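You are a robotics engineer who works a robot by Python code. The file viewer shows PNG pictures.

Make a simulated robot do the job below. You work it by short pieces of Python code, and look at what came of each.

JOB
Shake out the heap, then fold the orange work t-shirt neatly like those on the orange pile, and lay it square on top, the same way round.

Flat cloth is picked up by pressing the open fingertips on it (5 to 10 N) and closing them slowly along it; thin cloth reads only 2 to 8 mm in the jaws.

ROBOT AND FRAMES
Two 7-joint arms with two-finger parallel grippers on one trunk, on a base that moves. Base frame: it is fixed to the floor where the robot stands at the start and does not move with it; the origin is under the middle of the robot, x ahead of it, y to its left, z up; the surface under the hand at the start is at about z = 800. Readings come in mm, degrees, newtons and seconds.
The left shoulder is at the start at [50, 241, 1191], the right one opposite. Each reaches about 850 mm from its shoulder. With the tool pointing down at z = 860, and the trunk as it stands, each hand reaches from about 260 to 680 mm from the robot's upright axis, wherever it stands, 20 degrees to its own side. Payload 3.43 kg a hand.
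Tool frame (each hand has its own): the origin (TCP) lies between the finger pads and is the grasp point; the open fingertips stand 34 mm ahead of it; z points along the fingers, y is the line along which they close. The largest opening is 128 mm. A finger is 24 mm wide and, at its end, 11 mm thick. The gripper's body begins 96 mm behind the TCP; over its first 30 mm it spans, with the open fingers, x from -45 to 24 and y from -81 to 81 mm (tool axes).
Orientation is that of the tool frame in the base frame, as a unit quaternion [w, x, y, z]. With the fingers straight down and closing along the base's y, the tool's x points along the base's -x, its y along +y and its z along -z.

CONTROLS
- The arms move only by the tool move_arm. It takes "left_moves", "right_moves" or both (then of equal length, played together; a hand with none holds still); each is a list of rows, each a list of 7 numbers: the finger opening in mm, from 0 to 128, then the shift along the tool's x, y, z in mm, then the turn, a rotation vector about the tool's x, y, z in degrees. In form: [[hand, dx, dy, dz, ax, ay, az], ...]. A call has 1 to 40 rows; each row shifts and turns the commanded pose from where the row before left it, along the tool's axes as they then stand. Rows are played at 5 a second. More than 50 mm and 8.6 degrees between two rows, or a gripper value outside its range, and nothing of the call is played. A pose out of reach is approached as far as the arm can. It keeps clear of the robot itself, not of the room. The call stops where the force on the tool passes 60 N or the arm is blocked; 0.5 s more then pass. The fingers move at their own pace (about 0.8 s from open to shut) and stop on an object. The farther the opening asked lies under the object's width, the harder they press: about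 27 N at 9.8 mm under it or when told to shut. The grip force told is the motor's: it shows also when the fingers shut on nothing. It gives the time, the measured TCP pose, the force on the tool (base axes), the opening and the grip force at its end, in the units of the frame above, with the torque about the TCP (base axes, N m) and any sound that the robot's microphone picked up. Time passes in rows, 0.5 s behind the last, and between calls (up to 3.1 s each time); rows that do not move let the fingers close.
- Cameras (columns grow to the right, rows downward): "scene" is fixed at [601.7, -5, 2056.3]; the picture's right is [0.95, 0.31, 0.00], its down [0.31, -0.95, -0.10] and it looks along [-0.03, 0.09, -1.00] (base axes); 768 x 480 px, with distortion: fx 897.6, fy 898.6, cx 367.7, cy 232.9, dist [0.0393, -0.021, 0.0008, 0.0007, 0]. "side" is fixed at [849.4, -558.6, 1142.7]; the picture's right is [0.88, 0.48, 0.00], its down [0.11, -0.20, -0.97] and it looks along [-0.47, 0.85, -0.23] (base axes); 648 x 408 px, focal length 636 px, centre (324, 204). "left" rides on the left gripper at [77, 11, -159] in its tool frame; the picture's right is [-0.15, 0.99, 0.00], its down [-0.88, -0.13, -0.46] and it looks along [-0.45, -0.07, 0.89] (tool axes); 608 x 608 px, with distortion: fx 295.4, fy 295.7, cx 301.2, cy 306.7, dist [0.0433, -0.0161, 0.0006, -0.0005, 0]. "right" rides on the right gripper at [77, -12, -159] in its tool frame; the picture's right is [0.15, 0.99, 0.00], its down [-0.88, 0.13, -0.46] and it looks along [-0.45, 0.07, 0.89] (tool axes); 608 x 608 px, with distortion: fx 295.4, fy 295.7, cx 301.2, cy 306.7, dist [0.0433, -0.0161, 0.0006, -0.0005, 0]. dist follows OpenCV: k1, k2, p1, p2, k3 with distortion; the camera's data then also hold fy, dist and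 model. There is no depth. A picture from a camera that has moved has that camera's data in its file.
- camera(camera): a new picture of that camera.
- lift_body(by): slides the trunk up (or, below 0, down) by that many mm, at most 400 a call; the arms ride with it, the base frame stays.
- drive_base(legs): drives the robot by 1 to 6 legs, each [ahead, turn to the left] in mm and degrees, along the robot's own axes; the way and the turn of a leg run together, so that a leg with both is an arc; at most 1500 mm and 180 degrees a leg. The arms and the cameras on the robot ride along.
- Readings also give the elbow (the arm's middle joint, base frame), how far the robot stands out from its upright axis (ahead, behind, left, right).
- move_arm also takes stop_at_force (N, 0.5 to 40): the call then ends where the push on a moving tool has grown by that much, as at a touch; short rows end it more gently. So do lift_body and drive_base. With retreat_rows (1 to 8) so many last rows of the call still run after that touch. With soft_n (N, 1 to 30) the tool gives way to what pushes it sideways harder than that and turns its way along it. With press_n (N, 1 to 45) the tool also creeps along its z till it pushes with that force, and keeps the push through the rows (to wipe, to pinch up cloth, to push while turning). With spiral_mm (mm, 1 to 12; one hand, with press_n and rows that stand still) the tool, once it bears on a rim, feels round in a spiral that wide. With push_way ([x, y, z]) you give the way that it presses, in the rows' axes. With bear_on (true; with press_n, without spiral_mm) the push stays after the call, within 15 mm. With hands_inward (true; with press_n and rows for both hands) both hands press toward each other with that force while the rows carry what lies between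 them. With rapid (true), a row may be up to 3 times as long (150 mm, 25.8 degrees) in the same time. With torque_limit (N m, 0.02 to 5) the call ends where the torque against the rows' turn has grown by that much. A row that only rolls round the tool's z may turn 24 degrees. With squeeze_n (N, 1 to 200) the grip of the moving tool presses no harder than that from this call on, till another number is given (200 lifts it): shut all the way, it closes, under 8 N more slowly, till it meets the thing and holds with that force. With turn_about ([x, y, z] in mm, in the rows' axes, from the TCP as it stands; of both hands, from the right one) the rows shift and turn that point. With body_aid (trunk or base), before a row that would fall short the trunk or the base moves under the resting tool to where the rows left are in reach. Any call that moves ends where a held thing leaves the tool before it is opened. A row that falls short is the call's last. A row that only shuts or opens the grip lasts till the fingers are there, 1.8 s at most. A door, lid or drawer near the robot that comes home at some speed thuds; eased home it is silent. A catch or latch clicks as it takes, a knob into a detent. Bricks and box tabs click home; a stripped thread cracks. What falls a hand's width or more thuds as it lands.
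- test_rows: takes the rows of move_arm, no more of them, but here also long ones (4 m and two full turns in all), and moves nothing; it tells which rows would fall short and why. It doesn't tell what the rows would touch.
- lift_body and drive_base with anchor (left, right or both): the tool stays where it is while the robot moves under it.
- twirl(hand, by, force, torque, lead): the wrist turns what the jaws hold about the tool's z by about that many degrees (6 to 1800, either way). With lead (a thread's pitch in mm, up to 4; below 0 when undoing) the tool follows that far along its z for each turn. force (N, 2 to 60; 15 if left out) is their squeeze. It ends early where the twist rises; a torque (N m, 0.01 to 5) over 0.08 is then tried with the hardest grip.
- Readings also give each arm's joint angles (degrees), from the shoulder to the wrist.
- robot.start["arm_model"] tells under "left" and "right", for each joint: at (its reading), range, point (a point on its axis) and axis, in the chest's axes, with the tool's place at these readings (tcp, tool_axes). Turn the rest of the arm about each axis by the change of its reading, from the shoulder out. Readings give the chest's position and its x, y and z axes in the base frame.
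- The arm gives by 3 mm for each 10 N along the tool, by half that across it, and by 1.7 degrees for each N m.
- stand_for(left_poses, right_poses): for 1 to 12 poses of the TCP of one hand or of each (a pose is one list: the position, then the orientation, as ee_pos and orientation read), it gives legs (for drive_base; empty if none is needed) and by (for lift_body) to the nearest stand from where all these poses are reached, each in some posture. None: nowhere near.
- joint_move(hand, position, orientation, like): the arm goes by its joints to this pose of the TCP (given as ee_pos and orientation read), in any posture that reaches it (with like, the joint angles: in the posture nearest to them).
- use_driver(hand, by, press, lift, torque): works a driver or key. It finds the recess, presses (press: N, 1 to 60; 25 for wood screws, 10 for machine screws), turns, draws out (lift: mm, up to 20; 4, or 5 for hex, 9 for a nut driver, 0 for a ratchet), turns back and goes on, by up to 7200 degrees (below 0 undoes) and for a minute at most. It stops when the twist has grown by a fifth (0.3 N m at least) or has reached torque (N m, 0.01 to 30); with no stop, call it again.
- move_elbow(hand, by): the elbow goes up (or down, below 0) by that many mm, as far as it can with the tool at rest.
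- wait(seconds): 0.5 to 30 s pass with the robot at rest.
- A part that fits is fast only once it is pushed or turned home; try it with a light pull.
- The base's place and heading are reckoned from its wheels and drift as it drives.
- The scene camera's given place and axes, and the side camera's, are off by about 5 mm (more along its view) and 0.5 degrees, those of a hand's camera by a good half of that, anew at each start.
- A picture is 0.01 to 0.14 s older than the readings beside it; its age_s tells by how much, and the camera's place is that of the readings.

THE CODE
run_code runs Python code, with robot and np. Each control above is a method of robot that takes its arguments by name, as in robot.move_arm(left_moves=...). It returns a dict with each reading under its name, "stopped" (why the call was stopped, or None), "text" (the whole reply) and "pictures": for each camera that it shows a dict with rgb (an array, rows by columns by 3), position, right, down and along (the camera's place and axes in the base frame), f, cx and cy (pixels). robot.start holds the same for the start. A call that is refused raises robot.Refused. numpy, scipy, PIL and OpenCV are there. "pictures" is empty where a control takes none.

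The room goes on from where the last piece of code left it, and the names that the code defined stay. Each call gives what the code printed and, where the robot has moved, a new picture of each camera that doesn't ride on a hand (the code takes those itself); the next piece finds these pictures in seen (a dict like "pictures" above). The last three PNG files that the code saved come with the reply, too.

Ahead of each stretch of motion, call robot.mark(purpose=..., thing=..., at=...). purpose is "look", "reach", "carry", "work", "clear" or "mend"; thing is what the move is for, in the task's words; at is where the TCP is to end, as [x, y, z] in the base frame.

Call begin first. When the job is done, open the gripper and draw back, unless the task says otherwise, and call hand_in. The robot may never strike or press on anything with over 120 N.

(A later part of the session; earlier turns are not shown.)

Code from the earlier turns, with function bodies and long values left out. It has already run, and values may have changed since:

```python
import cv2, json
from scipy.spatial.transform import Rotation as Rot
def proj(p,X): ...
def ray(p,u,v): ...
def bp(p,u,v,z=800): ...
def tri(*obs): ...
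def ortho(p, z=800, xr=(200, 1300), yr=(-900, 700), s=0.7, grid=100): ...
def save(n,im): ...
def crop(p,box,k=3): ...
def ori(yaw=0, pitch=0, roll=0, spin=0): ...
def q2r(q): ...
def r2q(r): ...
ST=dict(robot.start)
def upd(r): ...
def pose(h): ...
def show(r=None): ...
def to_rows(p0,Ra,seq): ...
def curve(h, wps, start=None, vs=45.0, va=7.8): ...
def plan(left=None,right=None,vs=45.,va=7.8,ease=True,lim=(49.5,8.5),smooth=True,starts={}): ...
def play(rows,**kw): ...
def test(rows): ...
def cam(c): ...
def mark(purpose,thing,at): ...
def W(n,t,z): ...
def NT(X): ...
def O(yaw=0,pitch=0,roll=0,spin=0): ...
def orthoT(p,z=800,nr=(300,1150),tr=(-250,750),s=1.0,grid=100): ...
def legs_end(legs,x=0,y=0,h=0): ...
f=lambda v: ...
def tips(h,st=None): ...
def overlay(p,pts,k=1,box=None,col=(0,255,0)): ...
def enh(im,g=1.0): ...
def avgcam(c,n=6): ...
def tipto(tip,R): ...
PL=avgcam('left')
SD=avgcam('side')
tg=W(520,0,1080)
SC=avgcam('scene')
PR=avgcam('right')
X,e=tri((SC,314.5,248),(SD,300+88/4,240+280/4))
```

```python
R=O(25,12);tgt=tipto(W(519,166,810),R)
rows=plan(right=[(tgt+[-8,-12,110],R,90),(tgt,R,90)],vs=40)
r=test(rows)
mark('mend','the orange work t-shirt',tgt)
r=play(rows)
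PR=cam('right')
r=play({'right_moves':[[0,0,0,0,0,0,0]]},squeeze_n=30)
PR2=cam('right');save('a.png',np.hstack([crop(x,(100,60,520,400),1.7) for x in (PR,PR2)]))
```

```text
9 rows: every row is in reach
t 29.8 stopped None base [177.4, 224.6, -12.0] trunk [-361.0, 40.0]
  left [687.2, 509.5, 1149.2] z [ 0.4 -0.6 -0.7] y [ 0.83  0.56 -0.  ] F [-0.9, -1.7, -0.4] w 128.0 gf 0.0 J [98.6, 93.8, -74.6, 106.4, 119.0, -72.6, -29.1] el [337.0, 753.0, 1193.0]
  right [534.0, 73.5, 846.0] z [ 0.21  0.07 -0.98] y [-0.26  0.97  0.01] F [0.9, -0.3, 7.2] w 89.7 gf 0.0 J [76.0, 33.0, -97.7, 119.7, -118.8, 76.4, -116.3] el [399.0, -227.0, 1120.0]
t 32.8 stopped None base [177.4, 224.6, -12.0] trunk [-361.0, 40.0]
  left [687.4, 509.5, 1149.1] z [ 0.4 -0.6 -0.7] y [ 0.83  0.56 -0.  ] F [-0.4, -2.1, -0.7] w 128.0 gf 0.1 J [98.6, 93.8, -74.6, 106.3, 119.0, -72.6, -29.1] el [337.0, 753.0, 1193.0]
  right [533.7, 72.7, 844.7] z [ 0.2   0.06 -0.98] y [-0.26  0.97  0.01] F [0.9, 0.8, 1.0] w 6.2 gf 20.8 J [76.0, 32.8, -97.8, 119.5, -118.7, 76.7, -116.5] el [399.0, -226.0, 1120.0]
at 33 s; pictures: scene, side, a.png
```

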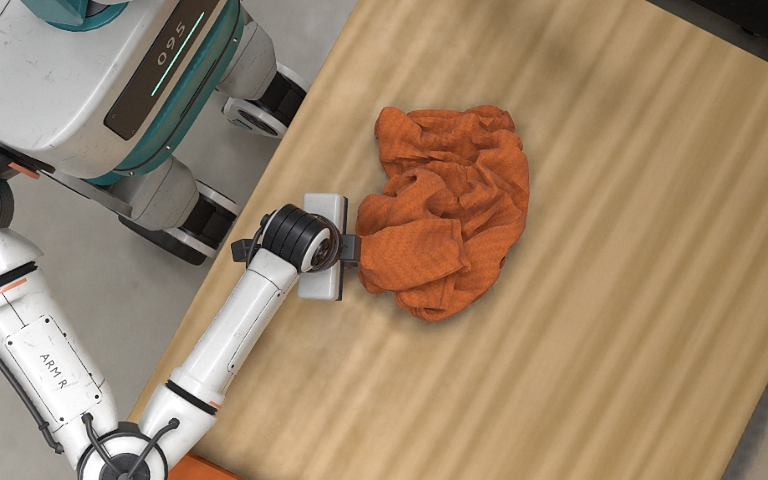

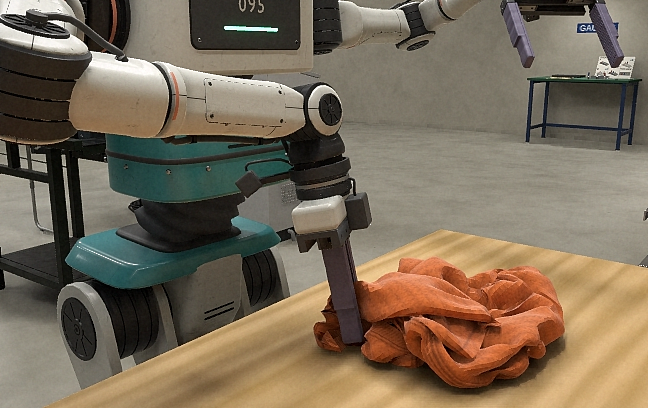

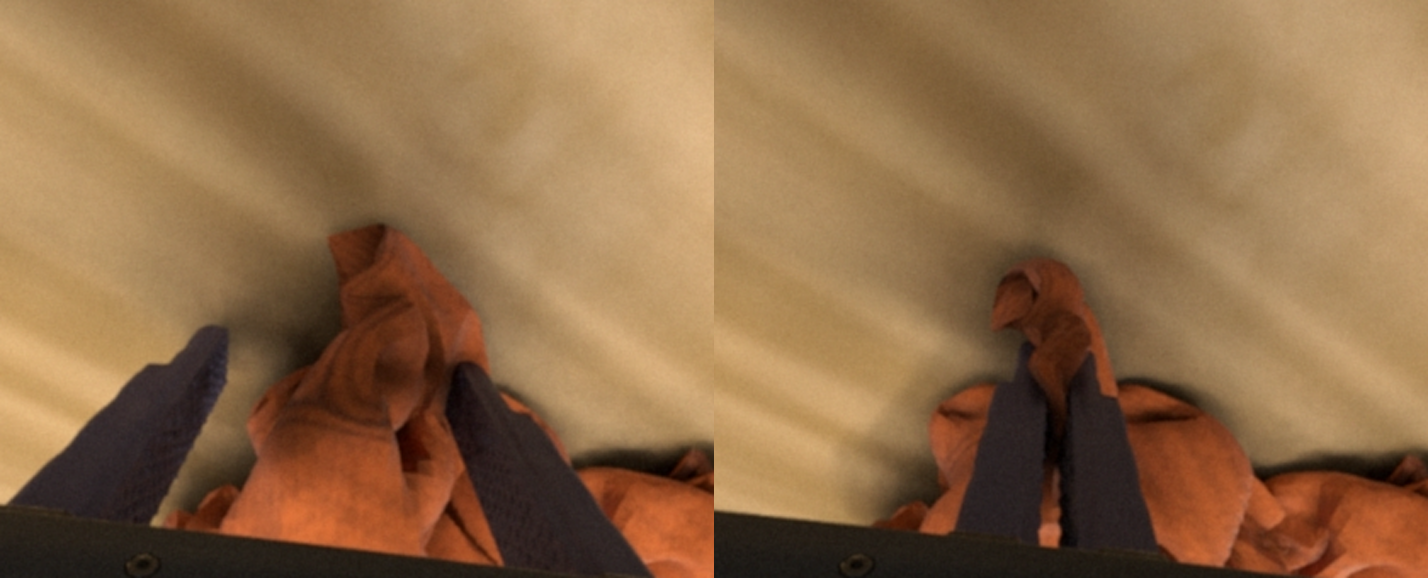

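```python
hi=W(600,220,1660)
rows=plan(right=[(W(560,200,1150),O(22,25),0),(W(590,215,1450),O(22,55)),(hi,O(25,82))],left=[(None,O(-55,55)),(W(590,620,1150),O(-68,68)),(W(590,620,1150),O(-78,82))],vs=40)
r=test(rows)
if 'every row' in r['text']:
    mark('work','shake out the heap',hi)
    r=play(rows)
    PL=cam('left');PR=cam('right');save('a.png',np.hstack([PL['rgb'][::-1,::-1],PR['rgb'][::-1,::-1]]))
```

```text
22 rows: every row is in reach
t 41.5 stopped None base [177.4, 224.6, -12.0] trunk [-361.0, 40.0]
  left [687.4, 509.3, 1149.4] z [ 0.04 -0.99 -0.14] y [ 1.    0.04 -0.  ] F [-2.8, -3.3, 2.0] w 128.0 gf 0.0 J [30.0, 81.5, -22.1, 77.6, 162.6, -85.9, -83.2] el [380.0, 738.0, 1152.0]
  right [630.7, 115.8, 1659.3] z [ 0.96  0.25 -0.14] y [-0.26  0.97 -0.  ] F [0.0, 0.0, -4.3] w 5.7 gf 19.6 J [142.8, 9.8, -57.2, 55.0, -106.3, 78.6, -150.2] el [340.0, -96.0, 1441.0]
at 42 s; pictures: scene, side, a.png
```

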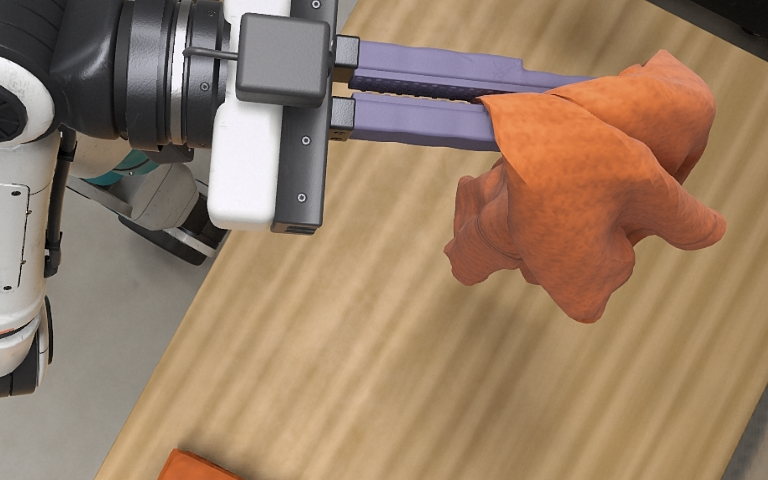

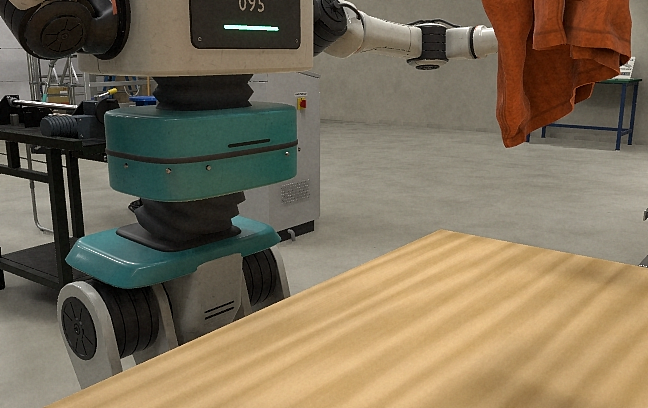

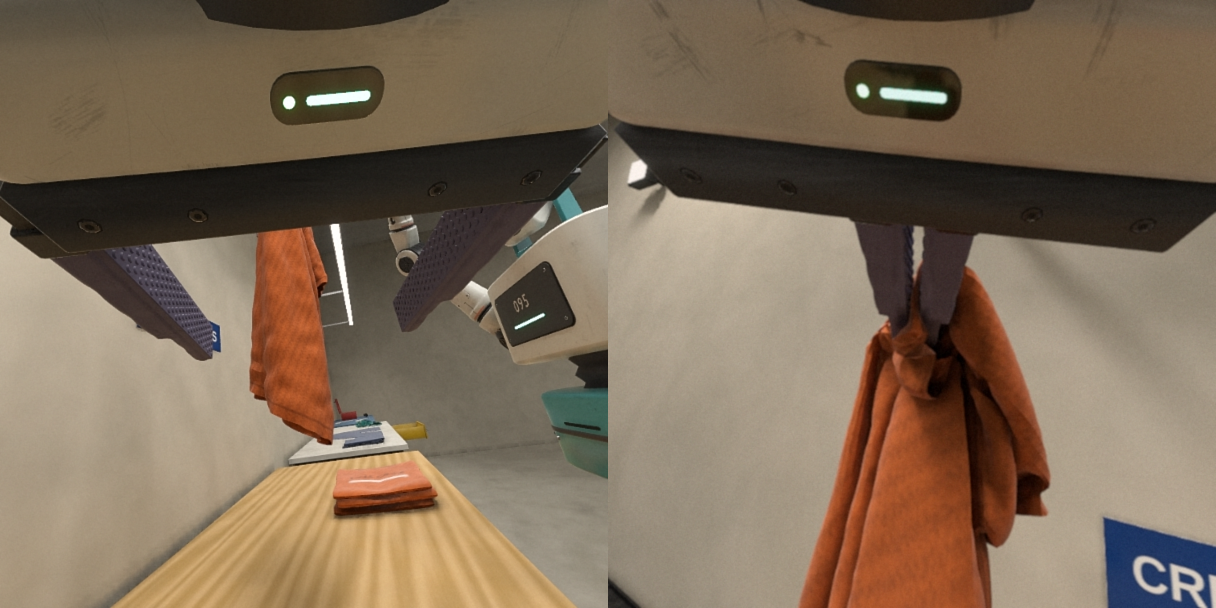

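```python
def flip(im): return np.ascontiguousarray(im[::-1,::-1])
PL=avgcam('left',4);SD=avgcam('side',4);PR=avgcam('right',4)
save('a.png',enh(flip(crop(PL,(250,150,380,400),4))))
save('b.png',enh(crop(SD,(460,0,648,170),5)))
save('c.png',enh(flip(crop(PR,(140,0,440,400),2.5))))
X,e=tri((SD,510,147),(PL,607-331,607-443));print(NT(X),e)
```

```text
[ 629.86435917  325.09340169 1034.7908371 ] [np.float64(4.205212159924317), np.float64(4.205212159924246)]
at 45 s; pictures: a.png, b.png, c.png
```

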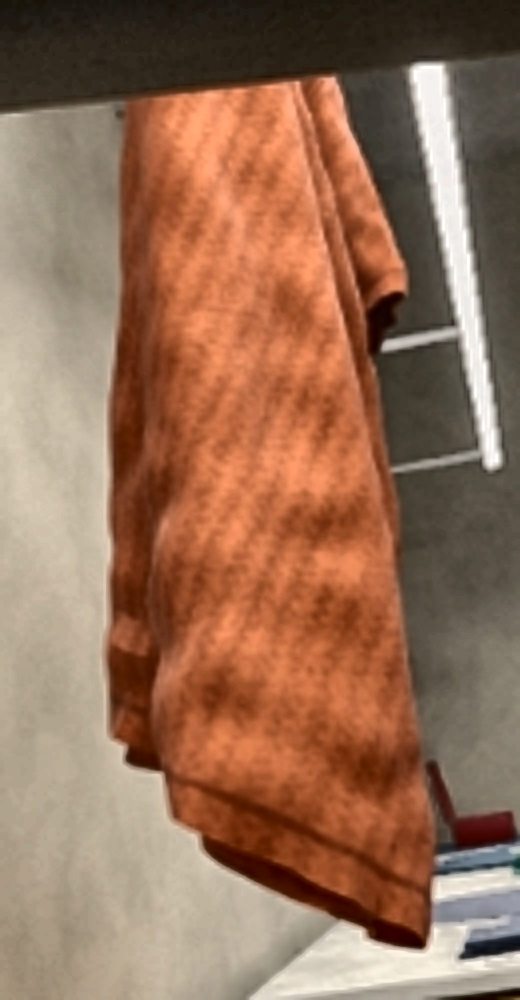

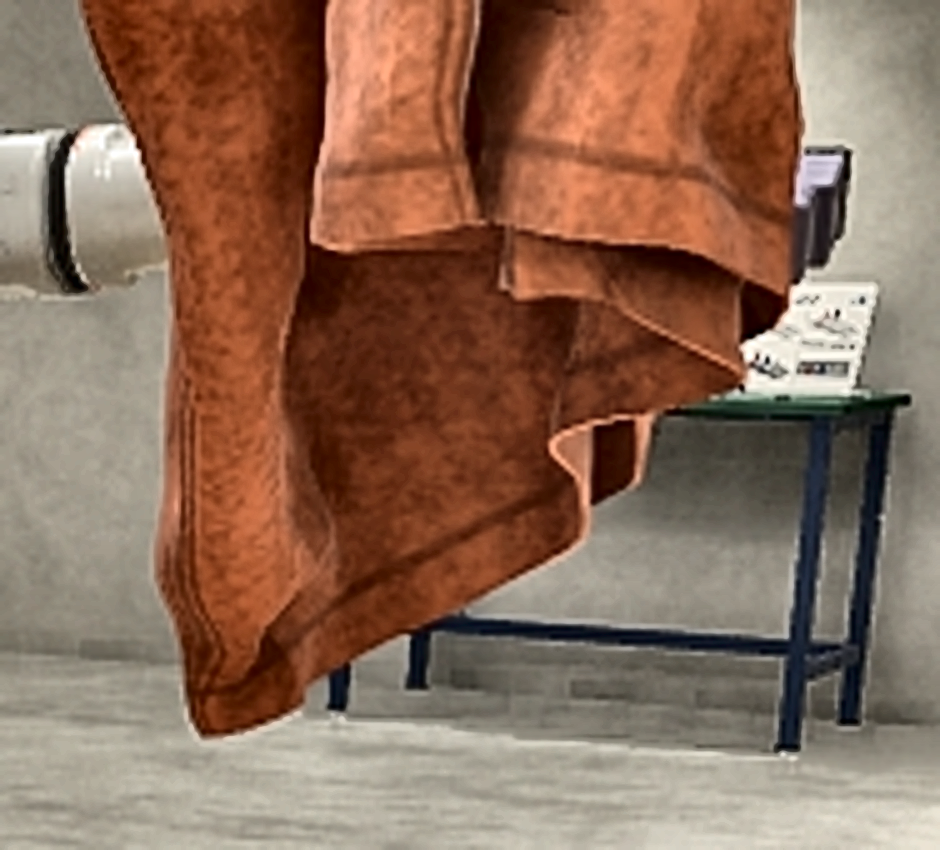

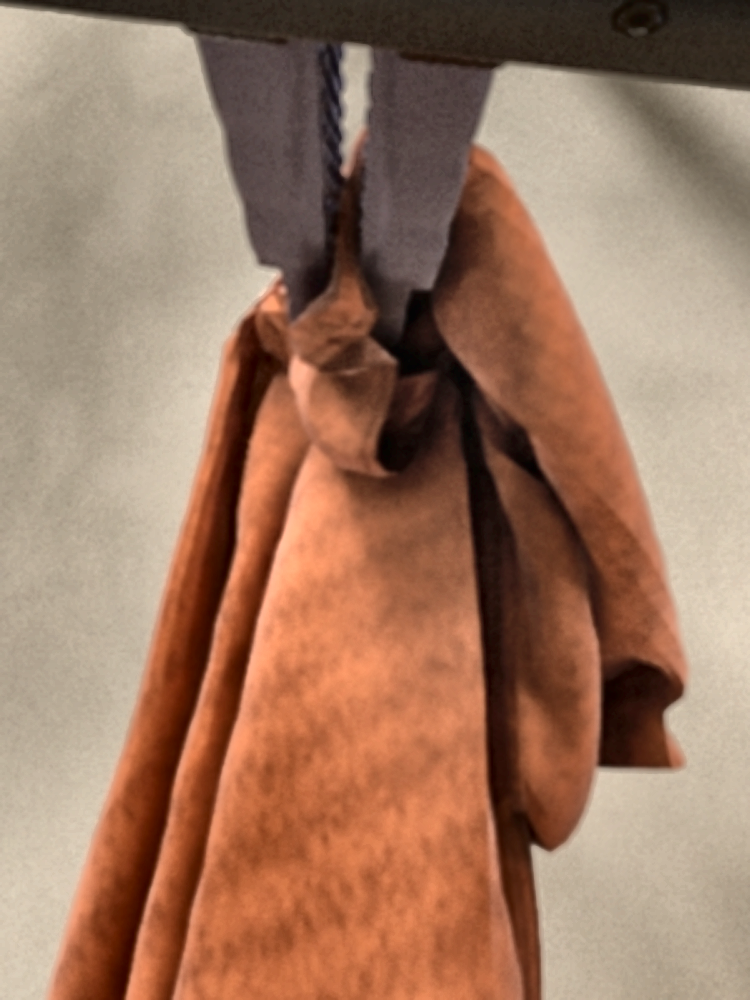

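```python
AM=robot.start['arm_model']
def fk(h,q):
    m=AM[h];Rm=np.eye(3);tv=np.zeros(3);pts=[];axs=[]
    for i in range(7):
        p=np.array(m['point'][i]);a=np.array(m['axis'][i]);a=a/np.linalg.norm(a)
        pts.append(Rm@p+tv);axs.append(Rm@a)
        Ri=cv2.Rodrigues(a*np.radians(q[i]-m['at'][i]))[0]
        tv=tv+Rm@(p-Ri@p);Rm=Rm@Ri
    return Rm@np.array(m['tcp'])+tv,Rm@np.array(m['tool_axes']).T,np.array(pts),np.array(axs)
def chest(): return np.array(ST['chest position']),np.array(ST['chest axes']).T
for h in('left','right'):
    p,Rm,pts,_=fk(h,ST[h+'_joint angles']);c,A=chest();print(c+A@p,ST[h+'_ee_pos'],(A@Rm)[:,2].round(2))
pre=W(560,340,1062)
for yaw in(-30,-15):
  for pit in (80,90):
    rows=plan(left=[(W(550,470,1100),O(-45,80),80),(pre,O(yaw,pit),60)]);test(rows)
```

```text
[ 687.56223775  509.5458502  1150.06603052] [687.4, 509.3, 1149.4] [ 0.04 -0.99 -0.14]
[ 630.57674024  116.18280157 1659.61663679] [630.7, 115.8, 1659.3] [ 0.96  0.25 -0.14]
9 rows: left hand would fall short: row 6, 7, 8, 9 (row 6: joint 4 at its end (1 is at the shoulder); short by 10.0 mm and 1.0 degrees; the last pose is in reach with the trunk moved by -250.0 mm; with body_aid the robot looks for a place from which the rows are in reach)
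9 rows: left hand would fall short: row 6, 7, 8, 9 (row 6: joint 4 at its end (1 is at the shoulder); short by 9.0 mm and 1.0 degrees; the last pose is in reach with the trunk moved by -300.0 mm; with body_aid the robot looks for a place from which the rows are in reach)
10 rows: left hand would fall short: row 6, 7, 8, 9, 10 (row 6: joint 4 at its end (1 is at the shoulder); short by 11.0 mm and 2.0 degrees; the last pose is in reach with the trunk moved by -250.0 mm; with body_aid the robot looks for a place from which the rows are in reach)
10 rows: left hand would fall short: row 6, 7, 8, 9, 10 (row 6: joint 4 at its end (1 is at the shoulder); short by 14.0 mm and 3.0 degrees; the last pose is in reach with the trunk moved by -300.0 mm; with body_aid the robot looks for a place from which the rows are in reach)
at 45 s; pictures: scene, side
```

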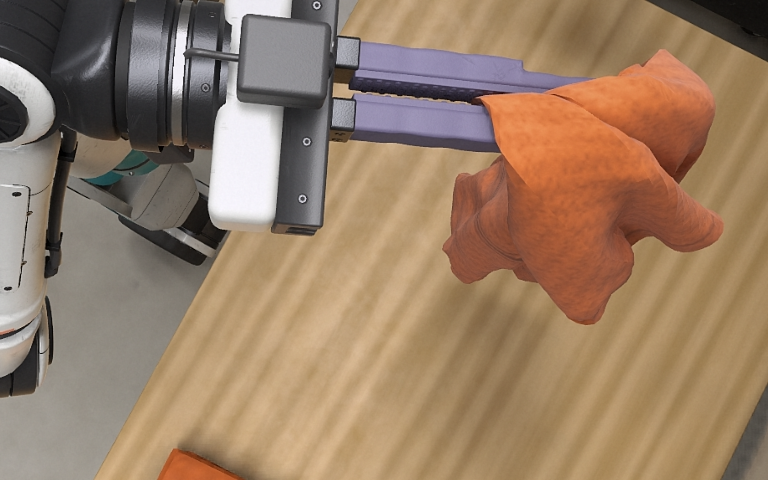

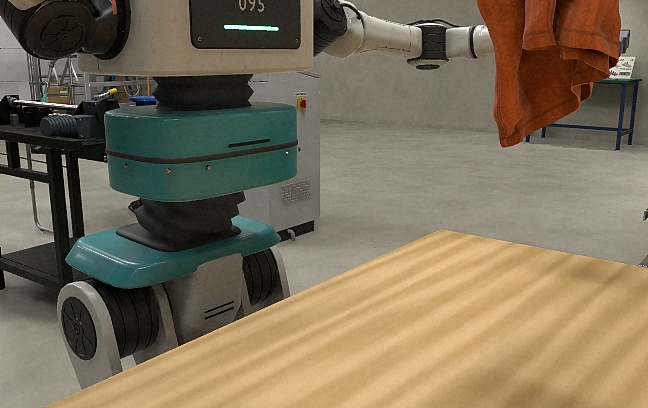

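```python
pre=W(625,375,990)
rows=plan(left=[(W(600,500,1060),O(-55,80),60),(pre,O(-30,82),60)],right=[(W(650,218,1622),O(22,82)),(W(700,215,1580),O(20,82))],vs=30,va=6)
r=test(rows)
if 'every row' in r['text']:
    mark('reach','hem corner of the t-shirt',pre)
    r=play(rows)
    PL=cam('left');SD=cam('side')
    save('a.png',enh(flip(crop(PL,(100,50,500,400),2.5))));save('b.png',enh(crop(SD,(440,0,648,240),4)))
```

```text
11 rows: every row is in reach
t 48.6 stopped None base [177.4, 224.7, -12.0] trunk [-361.0, 40.0]
  left [679.9, 262.8, 989.7] z [ 0.76 -0.63 -0.14] y [0.64 0.77 0.  ] F [-2.2, -3.4, 0.8] w 60.1 gf 0.0 J [28.1, 63.9, -61.2, 132.3, 150.1, 35.3, -93.3] el [409.0, 697.0, 1060.1]
  right [727.5, 92.2, 1579.8] z [ 0.98  0.17 -0.14] y [-0.17  0.98 -0.  ] F [-1.4, 0.2, 0.4] w 5.7 gf 19.6 J [130.8, 13.3, -63.8, 64.3, -114.7, 70.0, -143.3] el [384.0, -123.0, 1396.0]
at 49 s; pictures: scene, side, a.png, b.png
```

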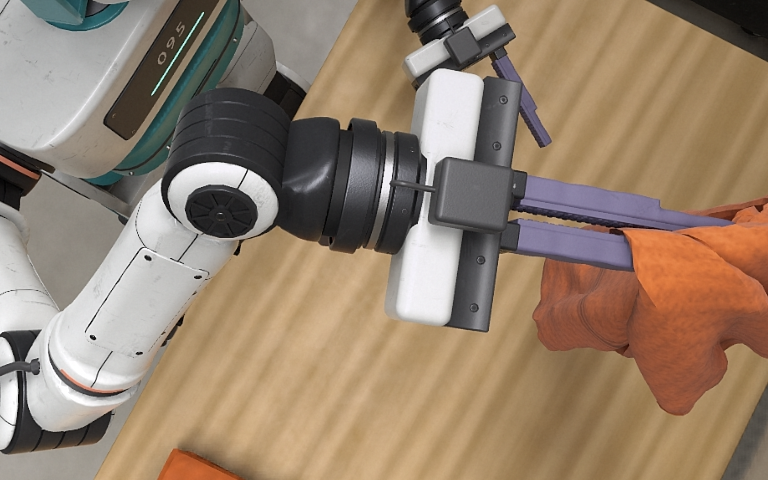

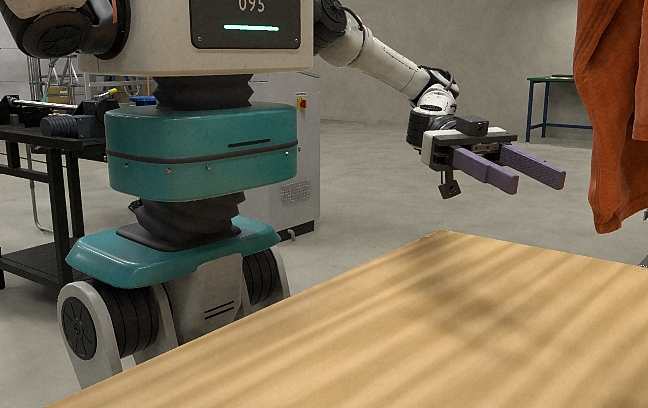

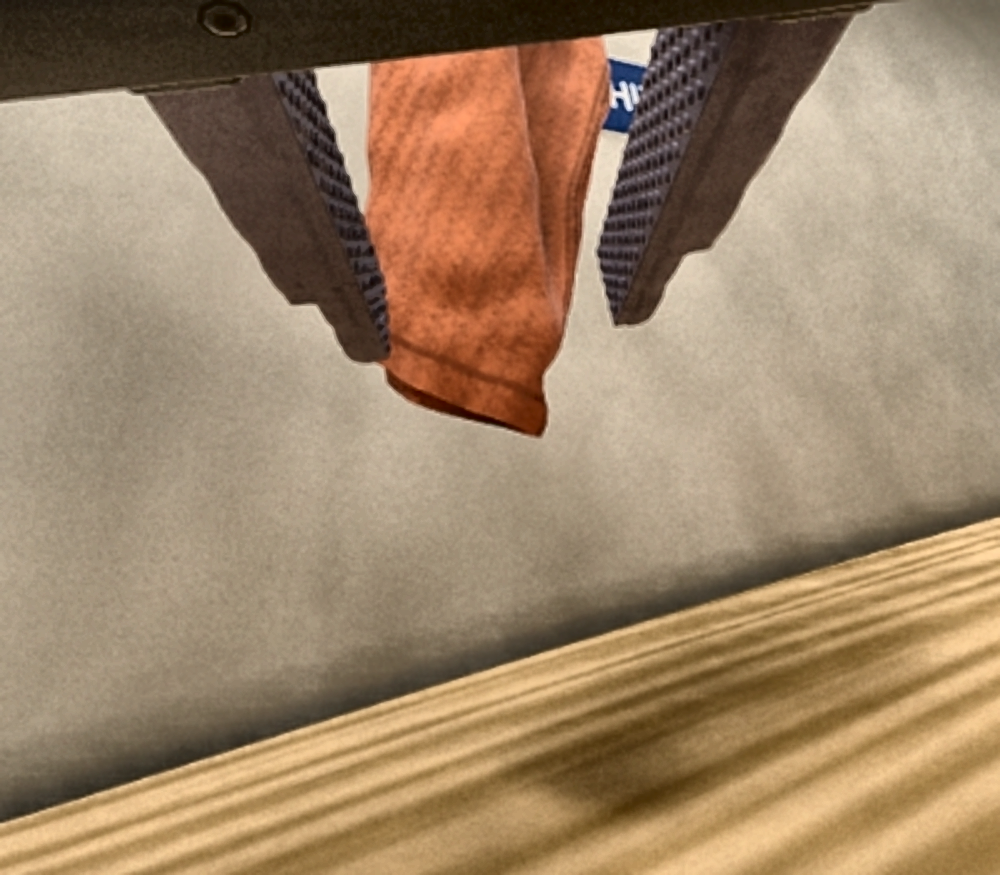

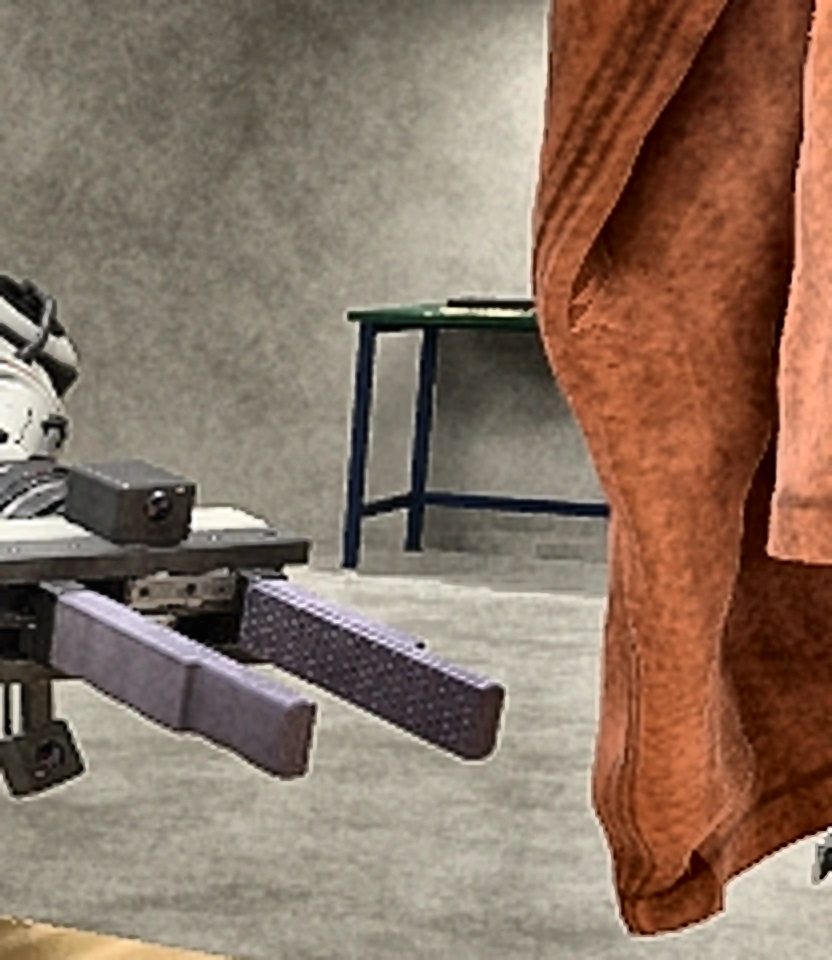

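```python
def omask(im):
    a=im.astype(float);r,g,b=a[...,0],a[...,1],a[...,2]
    return (g<0.60*r)&(b<0.45*r)&(r>35)
def lowest(p,box,top=False):
    u0,v0,u1,v1=box;m=omask(p['rgb'])[v0:v1,u0:u1];m=cv2.morphologyEx(m.astype(np.uint8),cv2.MORPH_OPEN,np.ones((2,2)))
    v,u=np.nonzero(m);k=v==(v.min() if top else v.max());return u[k].mean()+u0,v[k].mean()+v0
for i in range(3):
    PL=cam('left');SD=cam('side')
    a=lowest(PL,(220,180,380,330),True);b=lowest(SD,(560,100,648,260))
    X,e=tri((PL,*a),(SD,*b));print(a,b,NT(X),e)
save('a.png',np.hstack([enh(flip(crop(PL,(200,150,400,390),4))),overlay(SD,tips('left'),4,(440,0,648,240))]))
```

```text
(np.float64(280.0), np.float64(230.0)) (np.float64(587.5), np.float64(229.0)) [741.95494838 284.84266006 957.53449023] [np.float64(0.44345803899614455), np.float64(0.4434580389959415)]
(np.float64(280.0), np.float64(230.0)) (np.float64(587.5), np.float64(229.0)) [741.95494838 284.84266006 957.53449023] [np.float64(0.44345803899614455), np.float64(0.4434580389959415)]
(np.float64(280.0), np.float64(230.0)) (np.float64(587.5), np.float64(229.0)) [741.95494838 284.84266006 957.53449023] [np.float64(0.44345803899614455), np.float64(0.4434580389959415)]
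at 51 s; pictures: a.png
```

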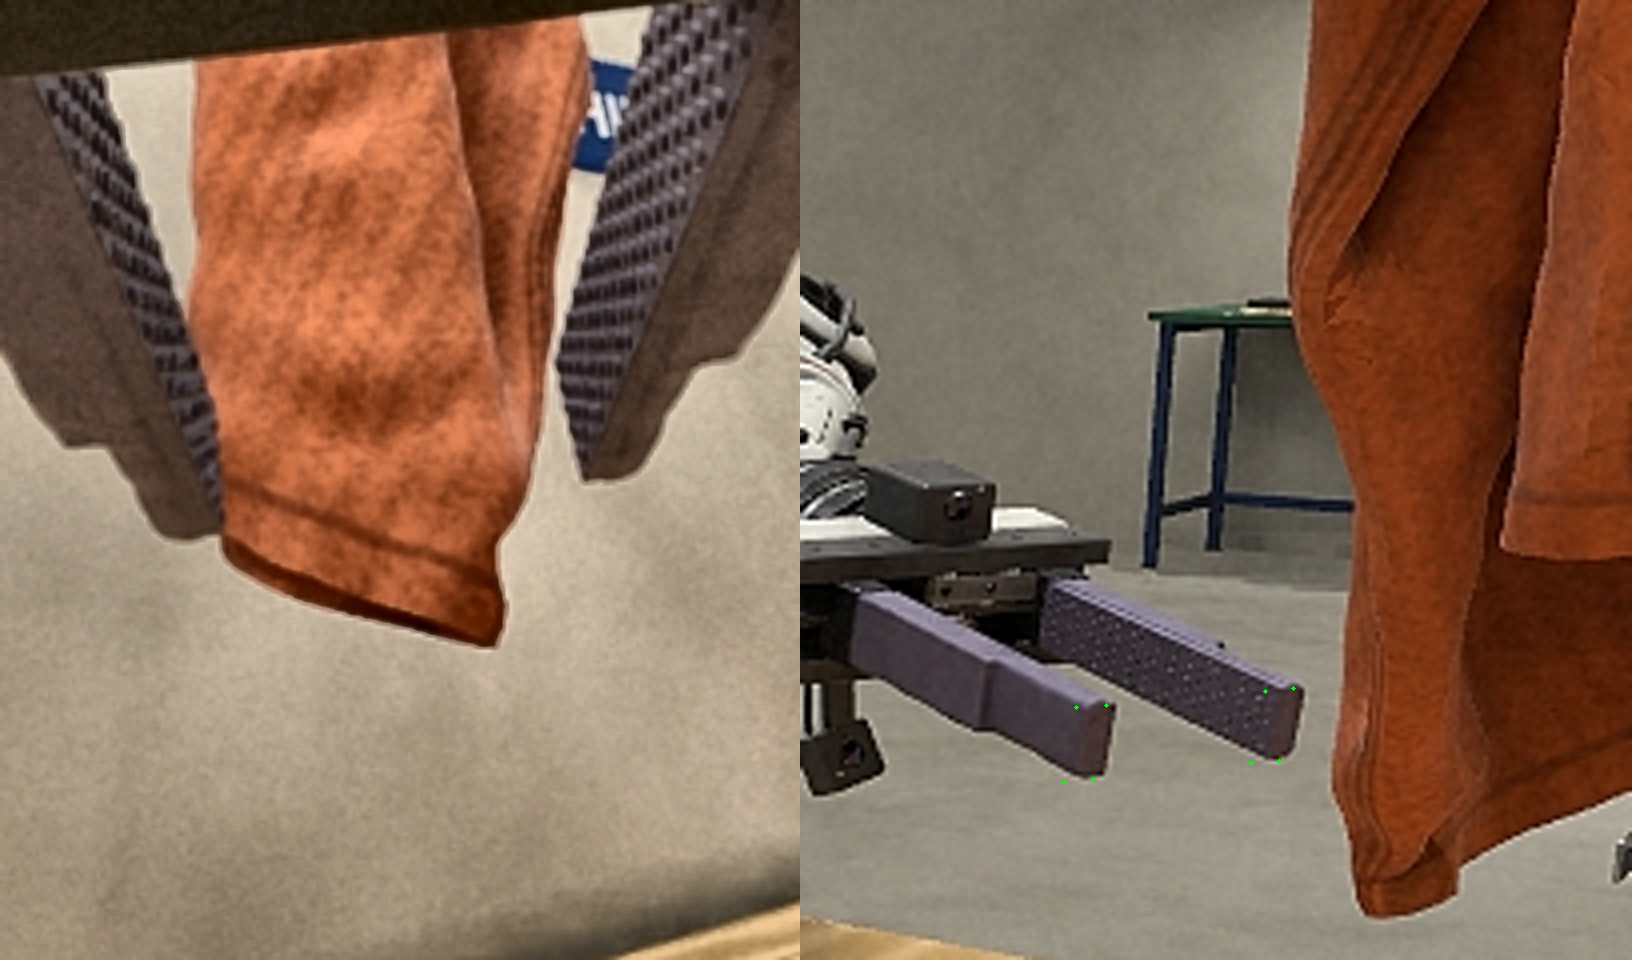

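```python
R=O(-15,84);tgt=W(752,294,985)
rows=plan(left=[(tgt-R.apply([0,0,70]),R,84),(tgt,R,84)],vs=35,va=6)
r=test(rows)
mark('reach','hem corner of the t-shirt',tgt)
r=play(rows)
PL=cam('left');SD=cam('side')
save('a.png',np.hstack([enh(flip(crop(PL,(200,150,400,390),3))),overlay(SD,tips('left'),3,(440,0,648,240))]))
```

```text
6 rows: every row is in reach
t 52.7 stopped None base [177.4, 224.6, -12.0] trunk [-361.0, 40.0]
  left [791.5, 160.4, 986.2] z [ 0.9  -0.42 -0.1 ] y [0.42 0.91 0.  ] F [-2.6, -2.1, -0.6] w 84.0 gf 0.1 J [41.2, 30.0, -64.4, 105.7, 153.0, 51.9, -104.0] el [488.0, 546.0, 986.0]
  right [727.1, 92.2, 1580.1] z [ 0.98  0.17 -0.14] y [-0.17  0.98 -0.  ] F [-1.4, -0.1, -0.2] w 5.7 gf 19.7 J [130.8, 13.3, -63.8, 64.2, -114.7, 70.0, -143.3] el [383.0, -123.0, 1396.0]
at 53 s; pictures: scene, side, a.png
```

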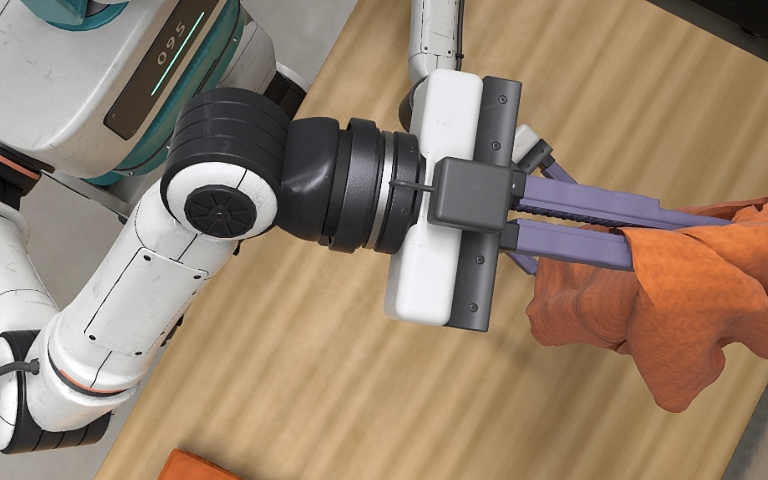

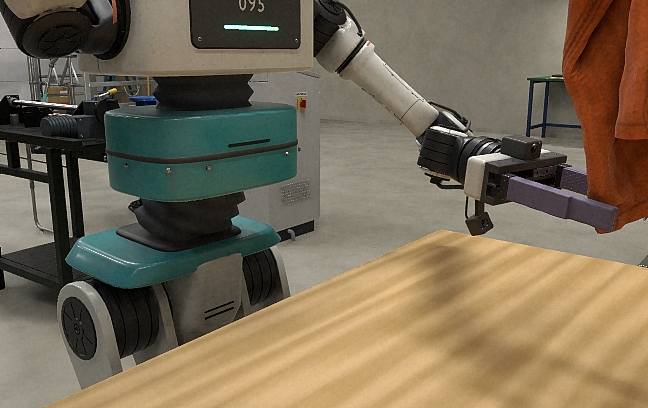

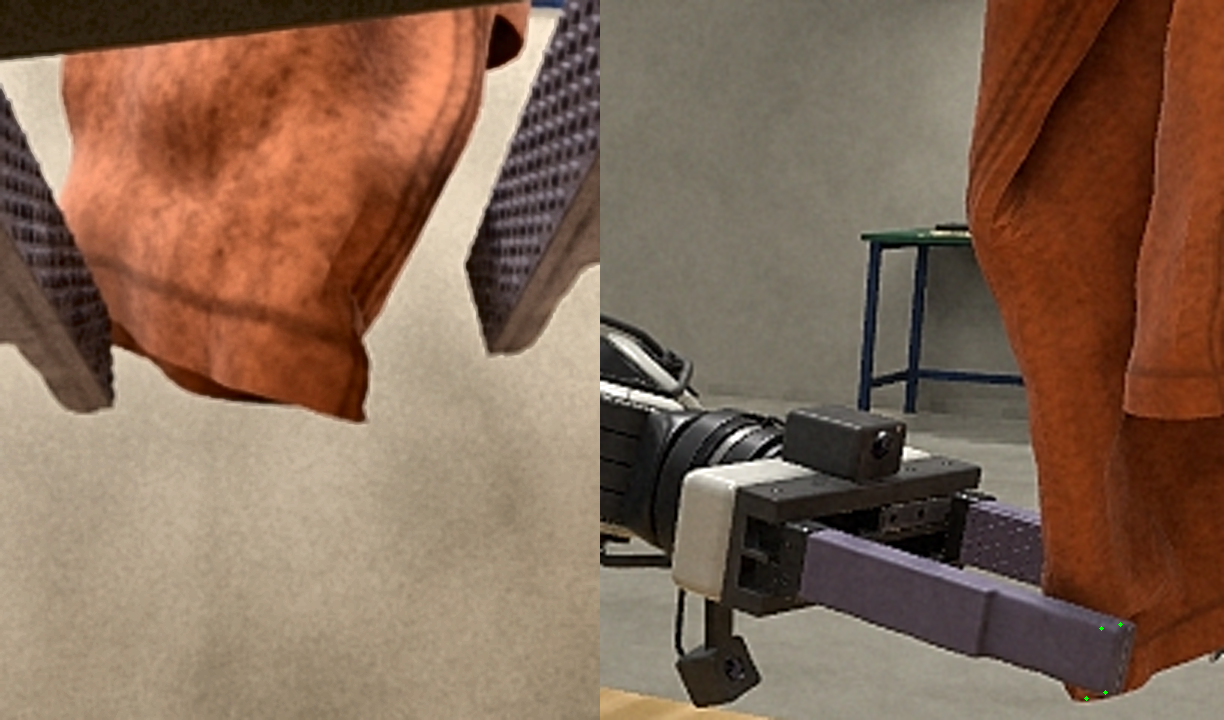

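```python
PL=cam('left');SD=cam('side')
a=lowest(PL,(260,200,340,330),True);b=lowest(SD,(560,100,648,260))
X,e=tri((PL,*a),(SD,*b));p,R=pose('left');print(a,b,NT(X),e,R.inv().apply(X-p))
save('a.png',np.hstack([enh(flip(crop(PL,(200,150,400,390),3))),overlay(SD,tips('left'),3,(440,0,648,240))]))
```

```text
(np.float64(282.0), np.float64(251.0)) (np.float64(601.5), np.float64(234.0)) [756.46760735 285.6986779  955.16890743] [np.float64(0.32601809242036245), np.float64(0.32601809242031193)] [30.2141478  -6.78721281  9.37972968]
at 54 s; pictures: a.png
```

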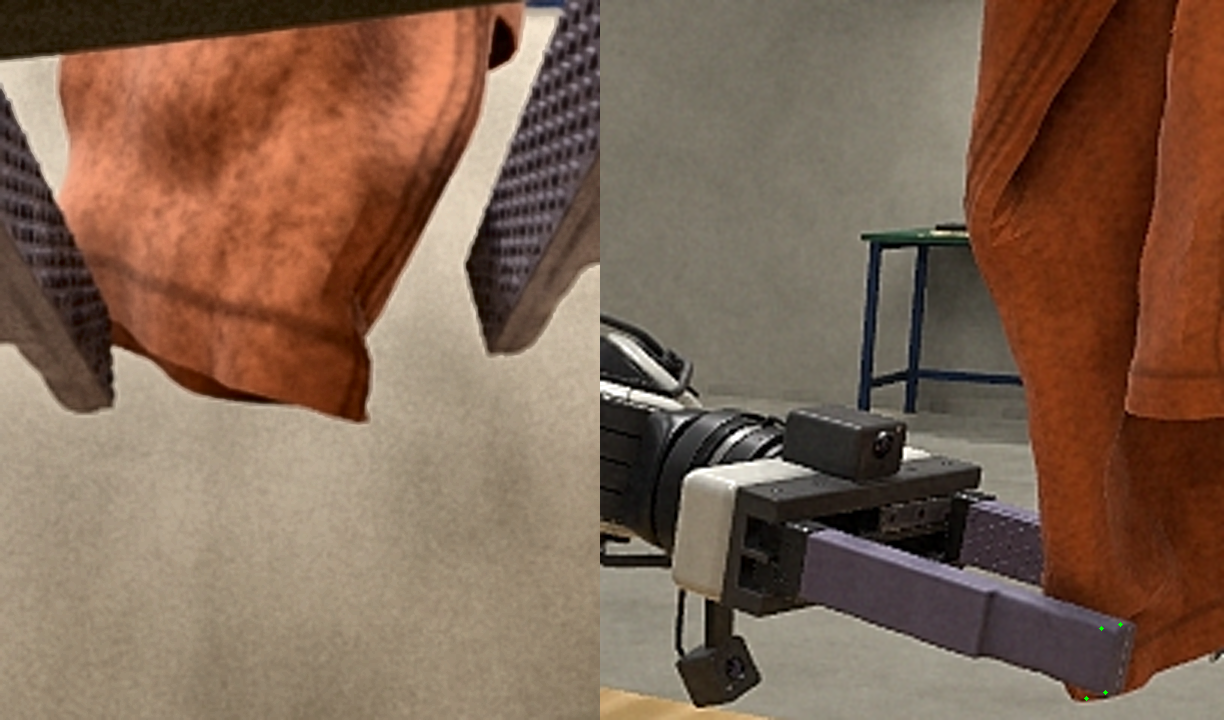

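```python
p,R=pose('left');mark('reach','hem corner of the t-shirt',p+R.apply([0,14,28]))
r=play({'left_moves':[[110,0,8,8,0,0,0],[110,0,6,20,0,0,0],[0,0,0,0,0,0,0]]},squeeze_n=30)
PL=cam('left');SD=cam('side')
save('a.png',np.hstack([enh(flip(crop(PL,(200,150,400,390),3))),overlay(SD,tips('left'),3,(440,0,648,240))]))
```

```text
t 57.4 stopped None base [177.4, 224.6, -12.0] trunk [-361.0, 40.0]
  left [822.7, 160.9, 982.9] z [ 0.9  -0.42 -0.1 ] y [0.42 0.91 0.  ] F [-0.8, -2.2, 0.0] w 4.6 gf 26.6 J [43.6, 29.0, -63.8, 99.3, 154.3, 47.1, -103.0] el [497.0, 539.0, 993.0]
  right [727.2, 92.0, 1580.0] z [ 0.98  0.17 -0.14] y [-0.17  0.98  0.  ] F [-1.3, -0.8, -0.1] w 5.7 gf 19.7 J [130.8, 13.3, -63.8, 64.2, -114.7, 70.0, -143.3] el [383.0, -123.0, 1396.0]
at 57 s; pictures: scene, side, a.png
```

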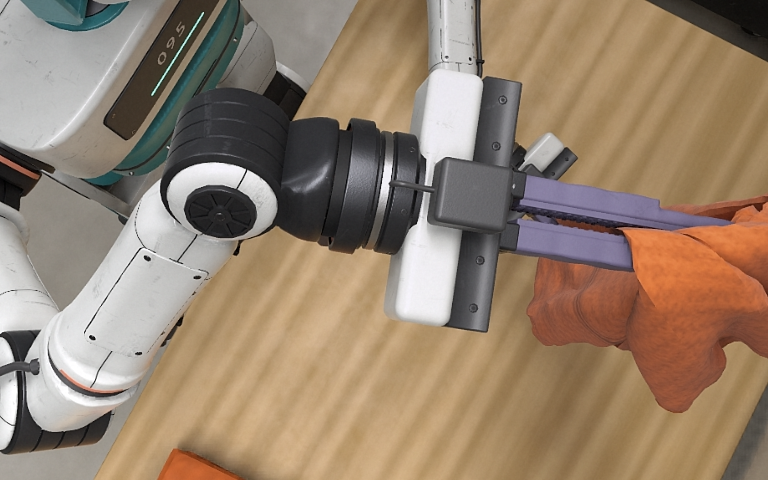

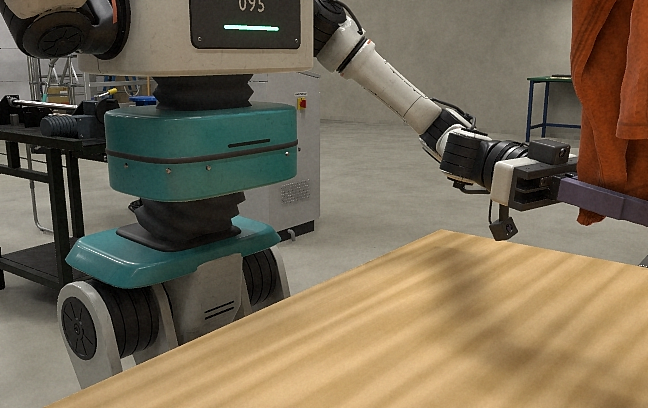

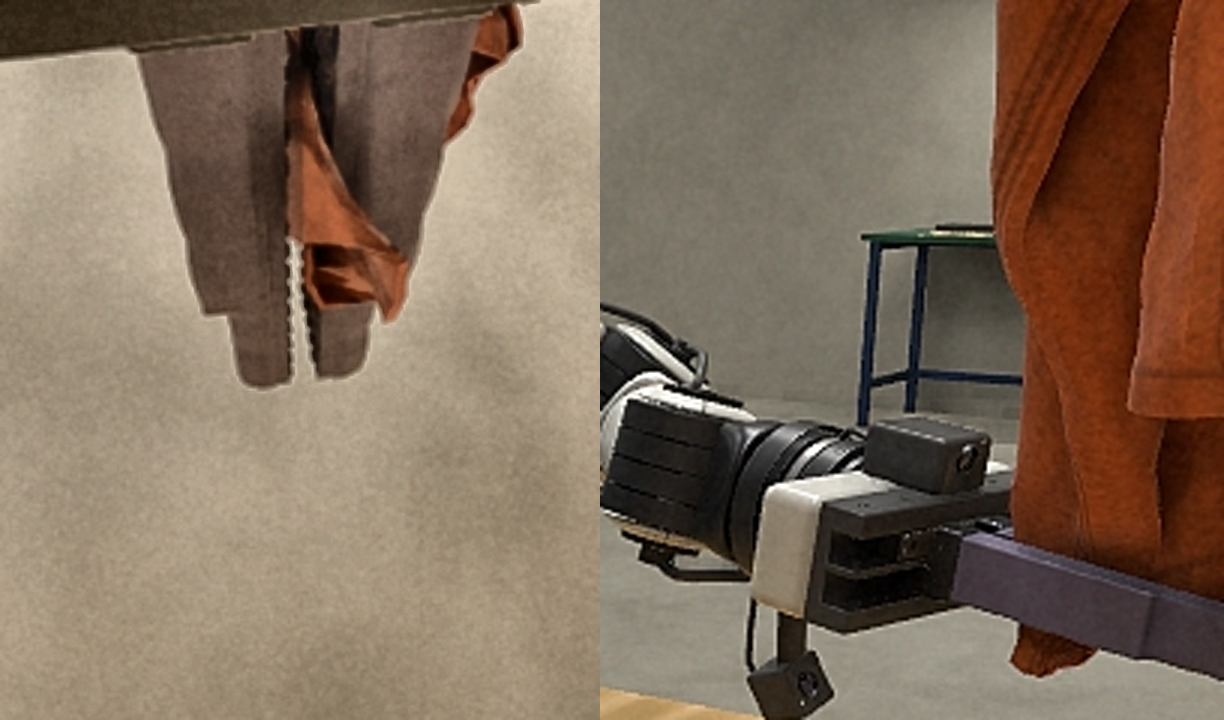

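```python
Lw=[(W(740,400,1150),O(-20,84,0,45),0),(W(680,430,1370),O(-25,84,0,110)),(W(620,370,1600),O(-25,84,0,175))]
Rw=[(W(690,120,1480),O(22,72),0),(W(650,60,1300),O(25,55)),(W(620,110,1130),O(25,35))]
rows=plan(left=Lw,right=Rw,vs=42,va=8)
r=test(rows)
```

```text
24 rows: left hand would fall short: row 4, 7, 9, 11, 12, 13, 14, 15, 16, 17, 18, 19, 20, 21, 22 (row 4: joint 5 at its end (1 is at the shoulder); short by 16.0 mm and 3.0 degrees; another posture of the arm reaches the last pose; with body_aid the robot looks for a place from which the rows are in reach)
at 58 s; pictures: scene, side
```

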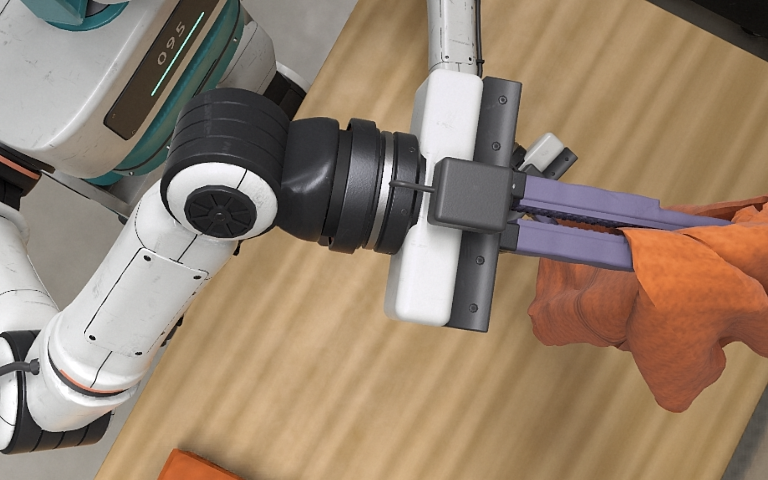

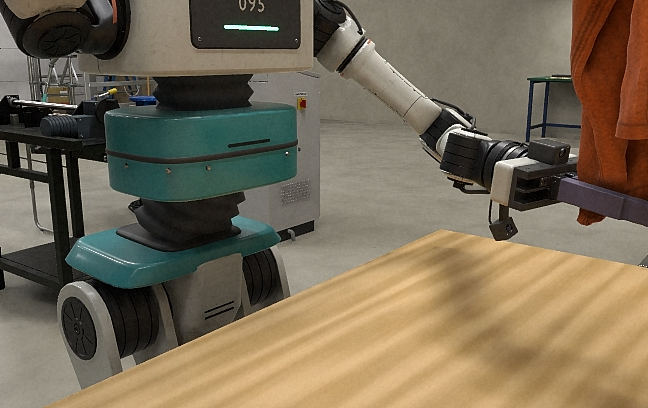

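```python
from scipy.optimize import least_squares
def ik(h,p,R,q0=None,ch=None,wq=0.15,wr=3.0,marg=6,qref=None):
    c,A=ch or chest();pc=A.T@(np.asarray(p,float)-c);Rc=A.T@R.as_matrix()
    rg=np.array(AM[h]['range']);q0=np.array(ST[h+'_joint angles'] if q0 is None else q0,float)
    qr=q0 if qref is None else np.array(qref,float)
    lo,hi_=rg[:,0]+marg,rg[:,1]-marg
    def f(q):
        pp,RR,_,_=fk(h,q)
        return np.r_[pp-pc,wr*np.degrees(cv2.Rodrigues(RR@Rc.T)[0].ravel()),0.02*wq/0.15*(q-qr)]
    def J(q):
        pp,RR,pts,ax=fk(h,q);M=np.zeros((13,7))
        M[:3]=np.radians(1)*np.cross(ax,pp-pts).T;M[3:6]=wr*ax.T;M[6:]=0.02*wq/0.15*np.eye(7);return M
    s=least_squares(f,np.clip(q0,lo+.01,hi_-.01),J,bounds=(lo,hi_),max_nfev=60)
    e=f(s.x);return s.x,np.linalg.norm(e[:3]),np.linalg.norm(e[3:6])/wr
def jpose(h,q,ch=None):
    c,A=ch or chest();p,Rm,_,_=fk(h,q);return c+A@p,Rot.from_matrix(A@Rm)
q0=np.array(ST['left_joint angles'])
for seed in ([120,30,-60,70,110,-70,90],[110,40,-60,70,110,-60,60]):
    q,e,er=ik('left',W(620,370,1600),O(-25,84,0,175),seed);print(q.round(),e,er)
for s in np.linspace(0,1,9):
    p,R=jpose('left',q0+(q-q0)*s);print(NT(p).round(),NT(R.apply([0,0,1])).round(2),NT(R.apply([-1,0,0])).round(2))
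```

```text
[ 164.   35. -121.   65.  153.  -48.  166.] 28.267094760671334 21.136975114162517
[ 164.   35. -121.   65.  153.  -48.  166.] 28.26624842034111 21.137100941838423
[783. 299. 983.] [ 0.96 -0.26 -0.11] [ 0.1  -0.03  0.99]
[ 808.  256. 1075.] [ 0.89 -0.45  0.05] [0.14 0.38 0.91]
[ 816.  226. 1161.] [ 0.79 -0.6   0.14] [0.35 0.62 0.71]
[ 813.  211. 1240.] [ 0.68 -0.72  0.15] [0.61 0.66 0.43]
[ 802.  214. 1315.] [ 0.6 -0.8  0.1] [0.79 0.61 0.1 ]
[ 784.  233. 1390.] [ 0.57 -0.82  0.03] [ 0.8   0.54 -0.27]
[ 755.  269. 1465.] [ 0.58 -0.81 -0.05] [ 0.62  0.48 -0.62]
[ 710.  318. 1539.] [ 0.64 -0.76 -0.11] [ 0.3   0.37 -0.88]
[ 646.  378. 1609.] [ 0.71 -0.69 -0.14] [-0.08  0.12 -0.99]
at 58 s; pictures: none, as the robot has not moved
```

```python
rng=np.random.default_rng(0)
def allik(h,p,R,n=25,ch=None,marg=6):
    rg=np.array(AM[h]['range']);out=[]
    for i in range(n):
        s=rng.uniform(rg[:,0]+10,rg[:,1]-10);s[:4]=np.array([100,40,-75,80])+rng.normal(0,15,4)
        q,e,er=ik(h,p,R,s,ch=ch,marg=marg,qref=np.r_[100,40,-75,80,s[4:]*0.3])
        if e<2 and er<1 and not any(np.abs(q-o).max()<35 for o in out): out.append(q)
    return out
for sp in(0,60,120,180,-60,-120):
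    print(sp,[q.round().tolist() for q in allik('left',W(620,370,1600),O(-25,84,0,sp))])
print(q0)
```

```text
0 [[141.0, 37.0, -70.0, 82.0, 83.0, -71.0, 35.0], [153.0, 39.0, -89.0, 82.0, -86.0, 61.0, -144.0]]
60 [[164.0, 38.0, -106.0, 82.0, -75.0, 52.0, 154.0], [134.0, 35.0, -59.0, 82.0, -104.0, 77.0, 154.0], [137.0, 36.0, -63.0, 82.0, 78.0, -75.0, -25.0]]
120 [[164.0, 38.0, -105.0, 82.0, -76.0, 53.0, 94.0], [139.0, 37.0, -67.0, 82.0, 81.0, -73.0, -85.0]]
180 [[164.0, 38.0, -106.0, 82.0, -75.0, 52.0, 34.0], [135.0, 35.0, -60.0, 82.0, 77.0, -76.0, -146.0]]
-60 [[157.0, 39.0, -95.0, 82.0, -83.0, 58.0, -85.0], [123.0, 26.0, -38.0, 82.0, 62.0, -90.0, 89.0]]
-120 [[128.0, 31.0, -48.0, 82.0, 69.0, -84.0, 152.0], [153.0, 39.0, -88.0, 82.0, -86.0, 61.0, -24.0]]
[  43.6   29.   -63.8   99.3  154.3   47.1 -103. ]
at 58 s; pictures: none, as the robot has not moved
```

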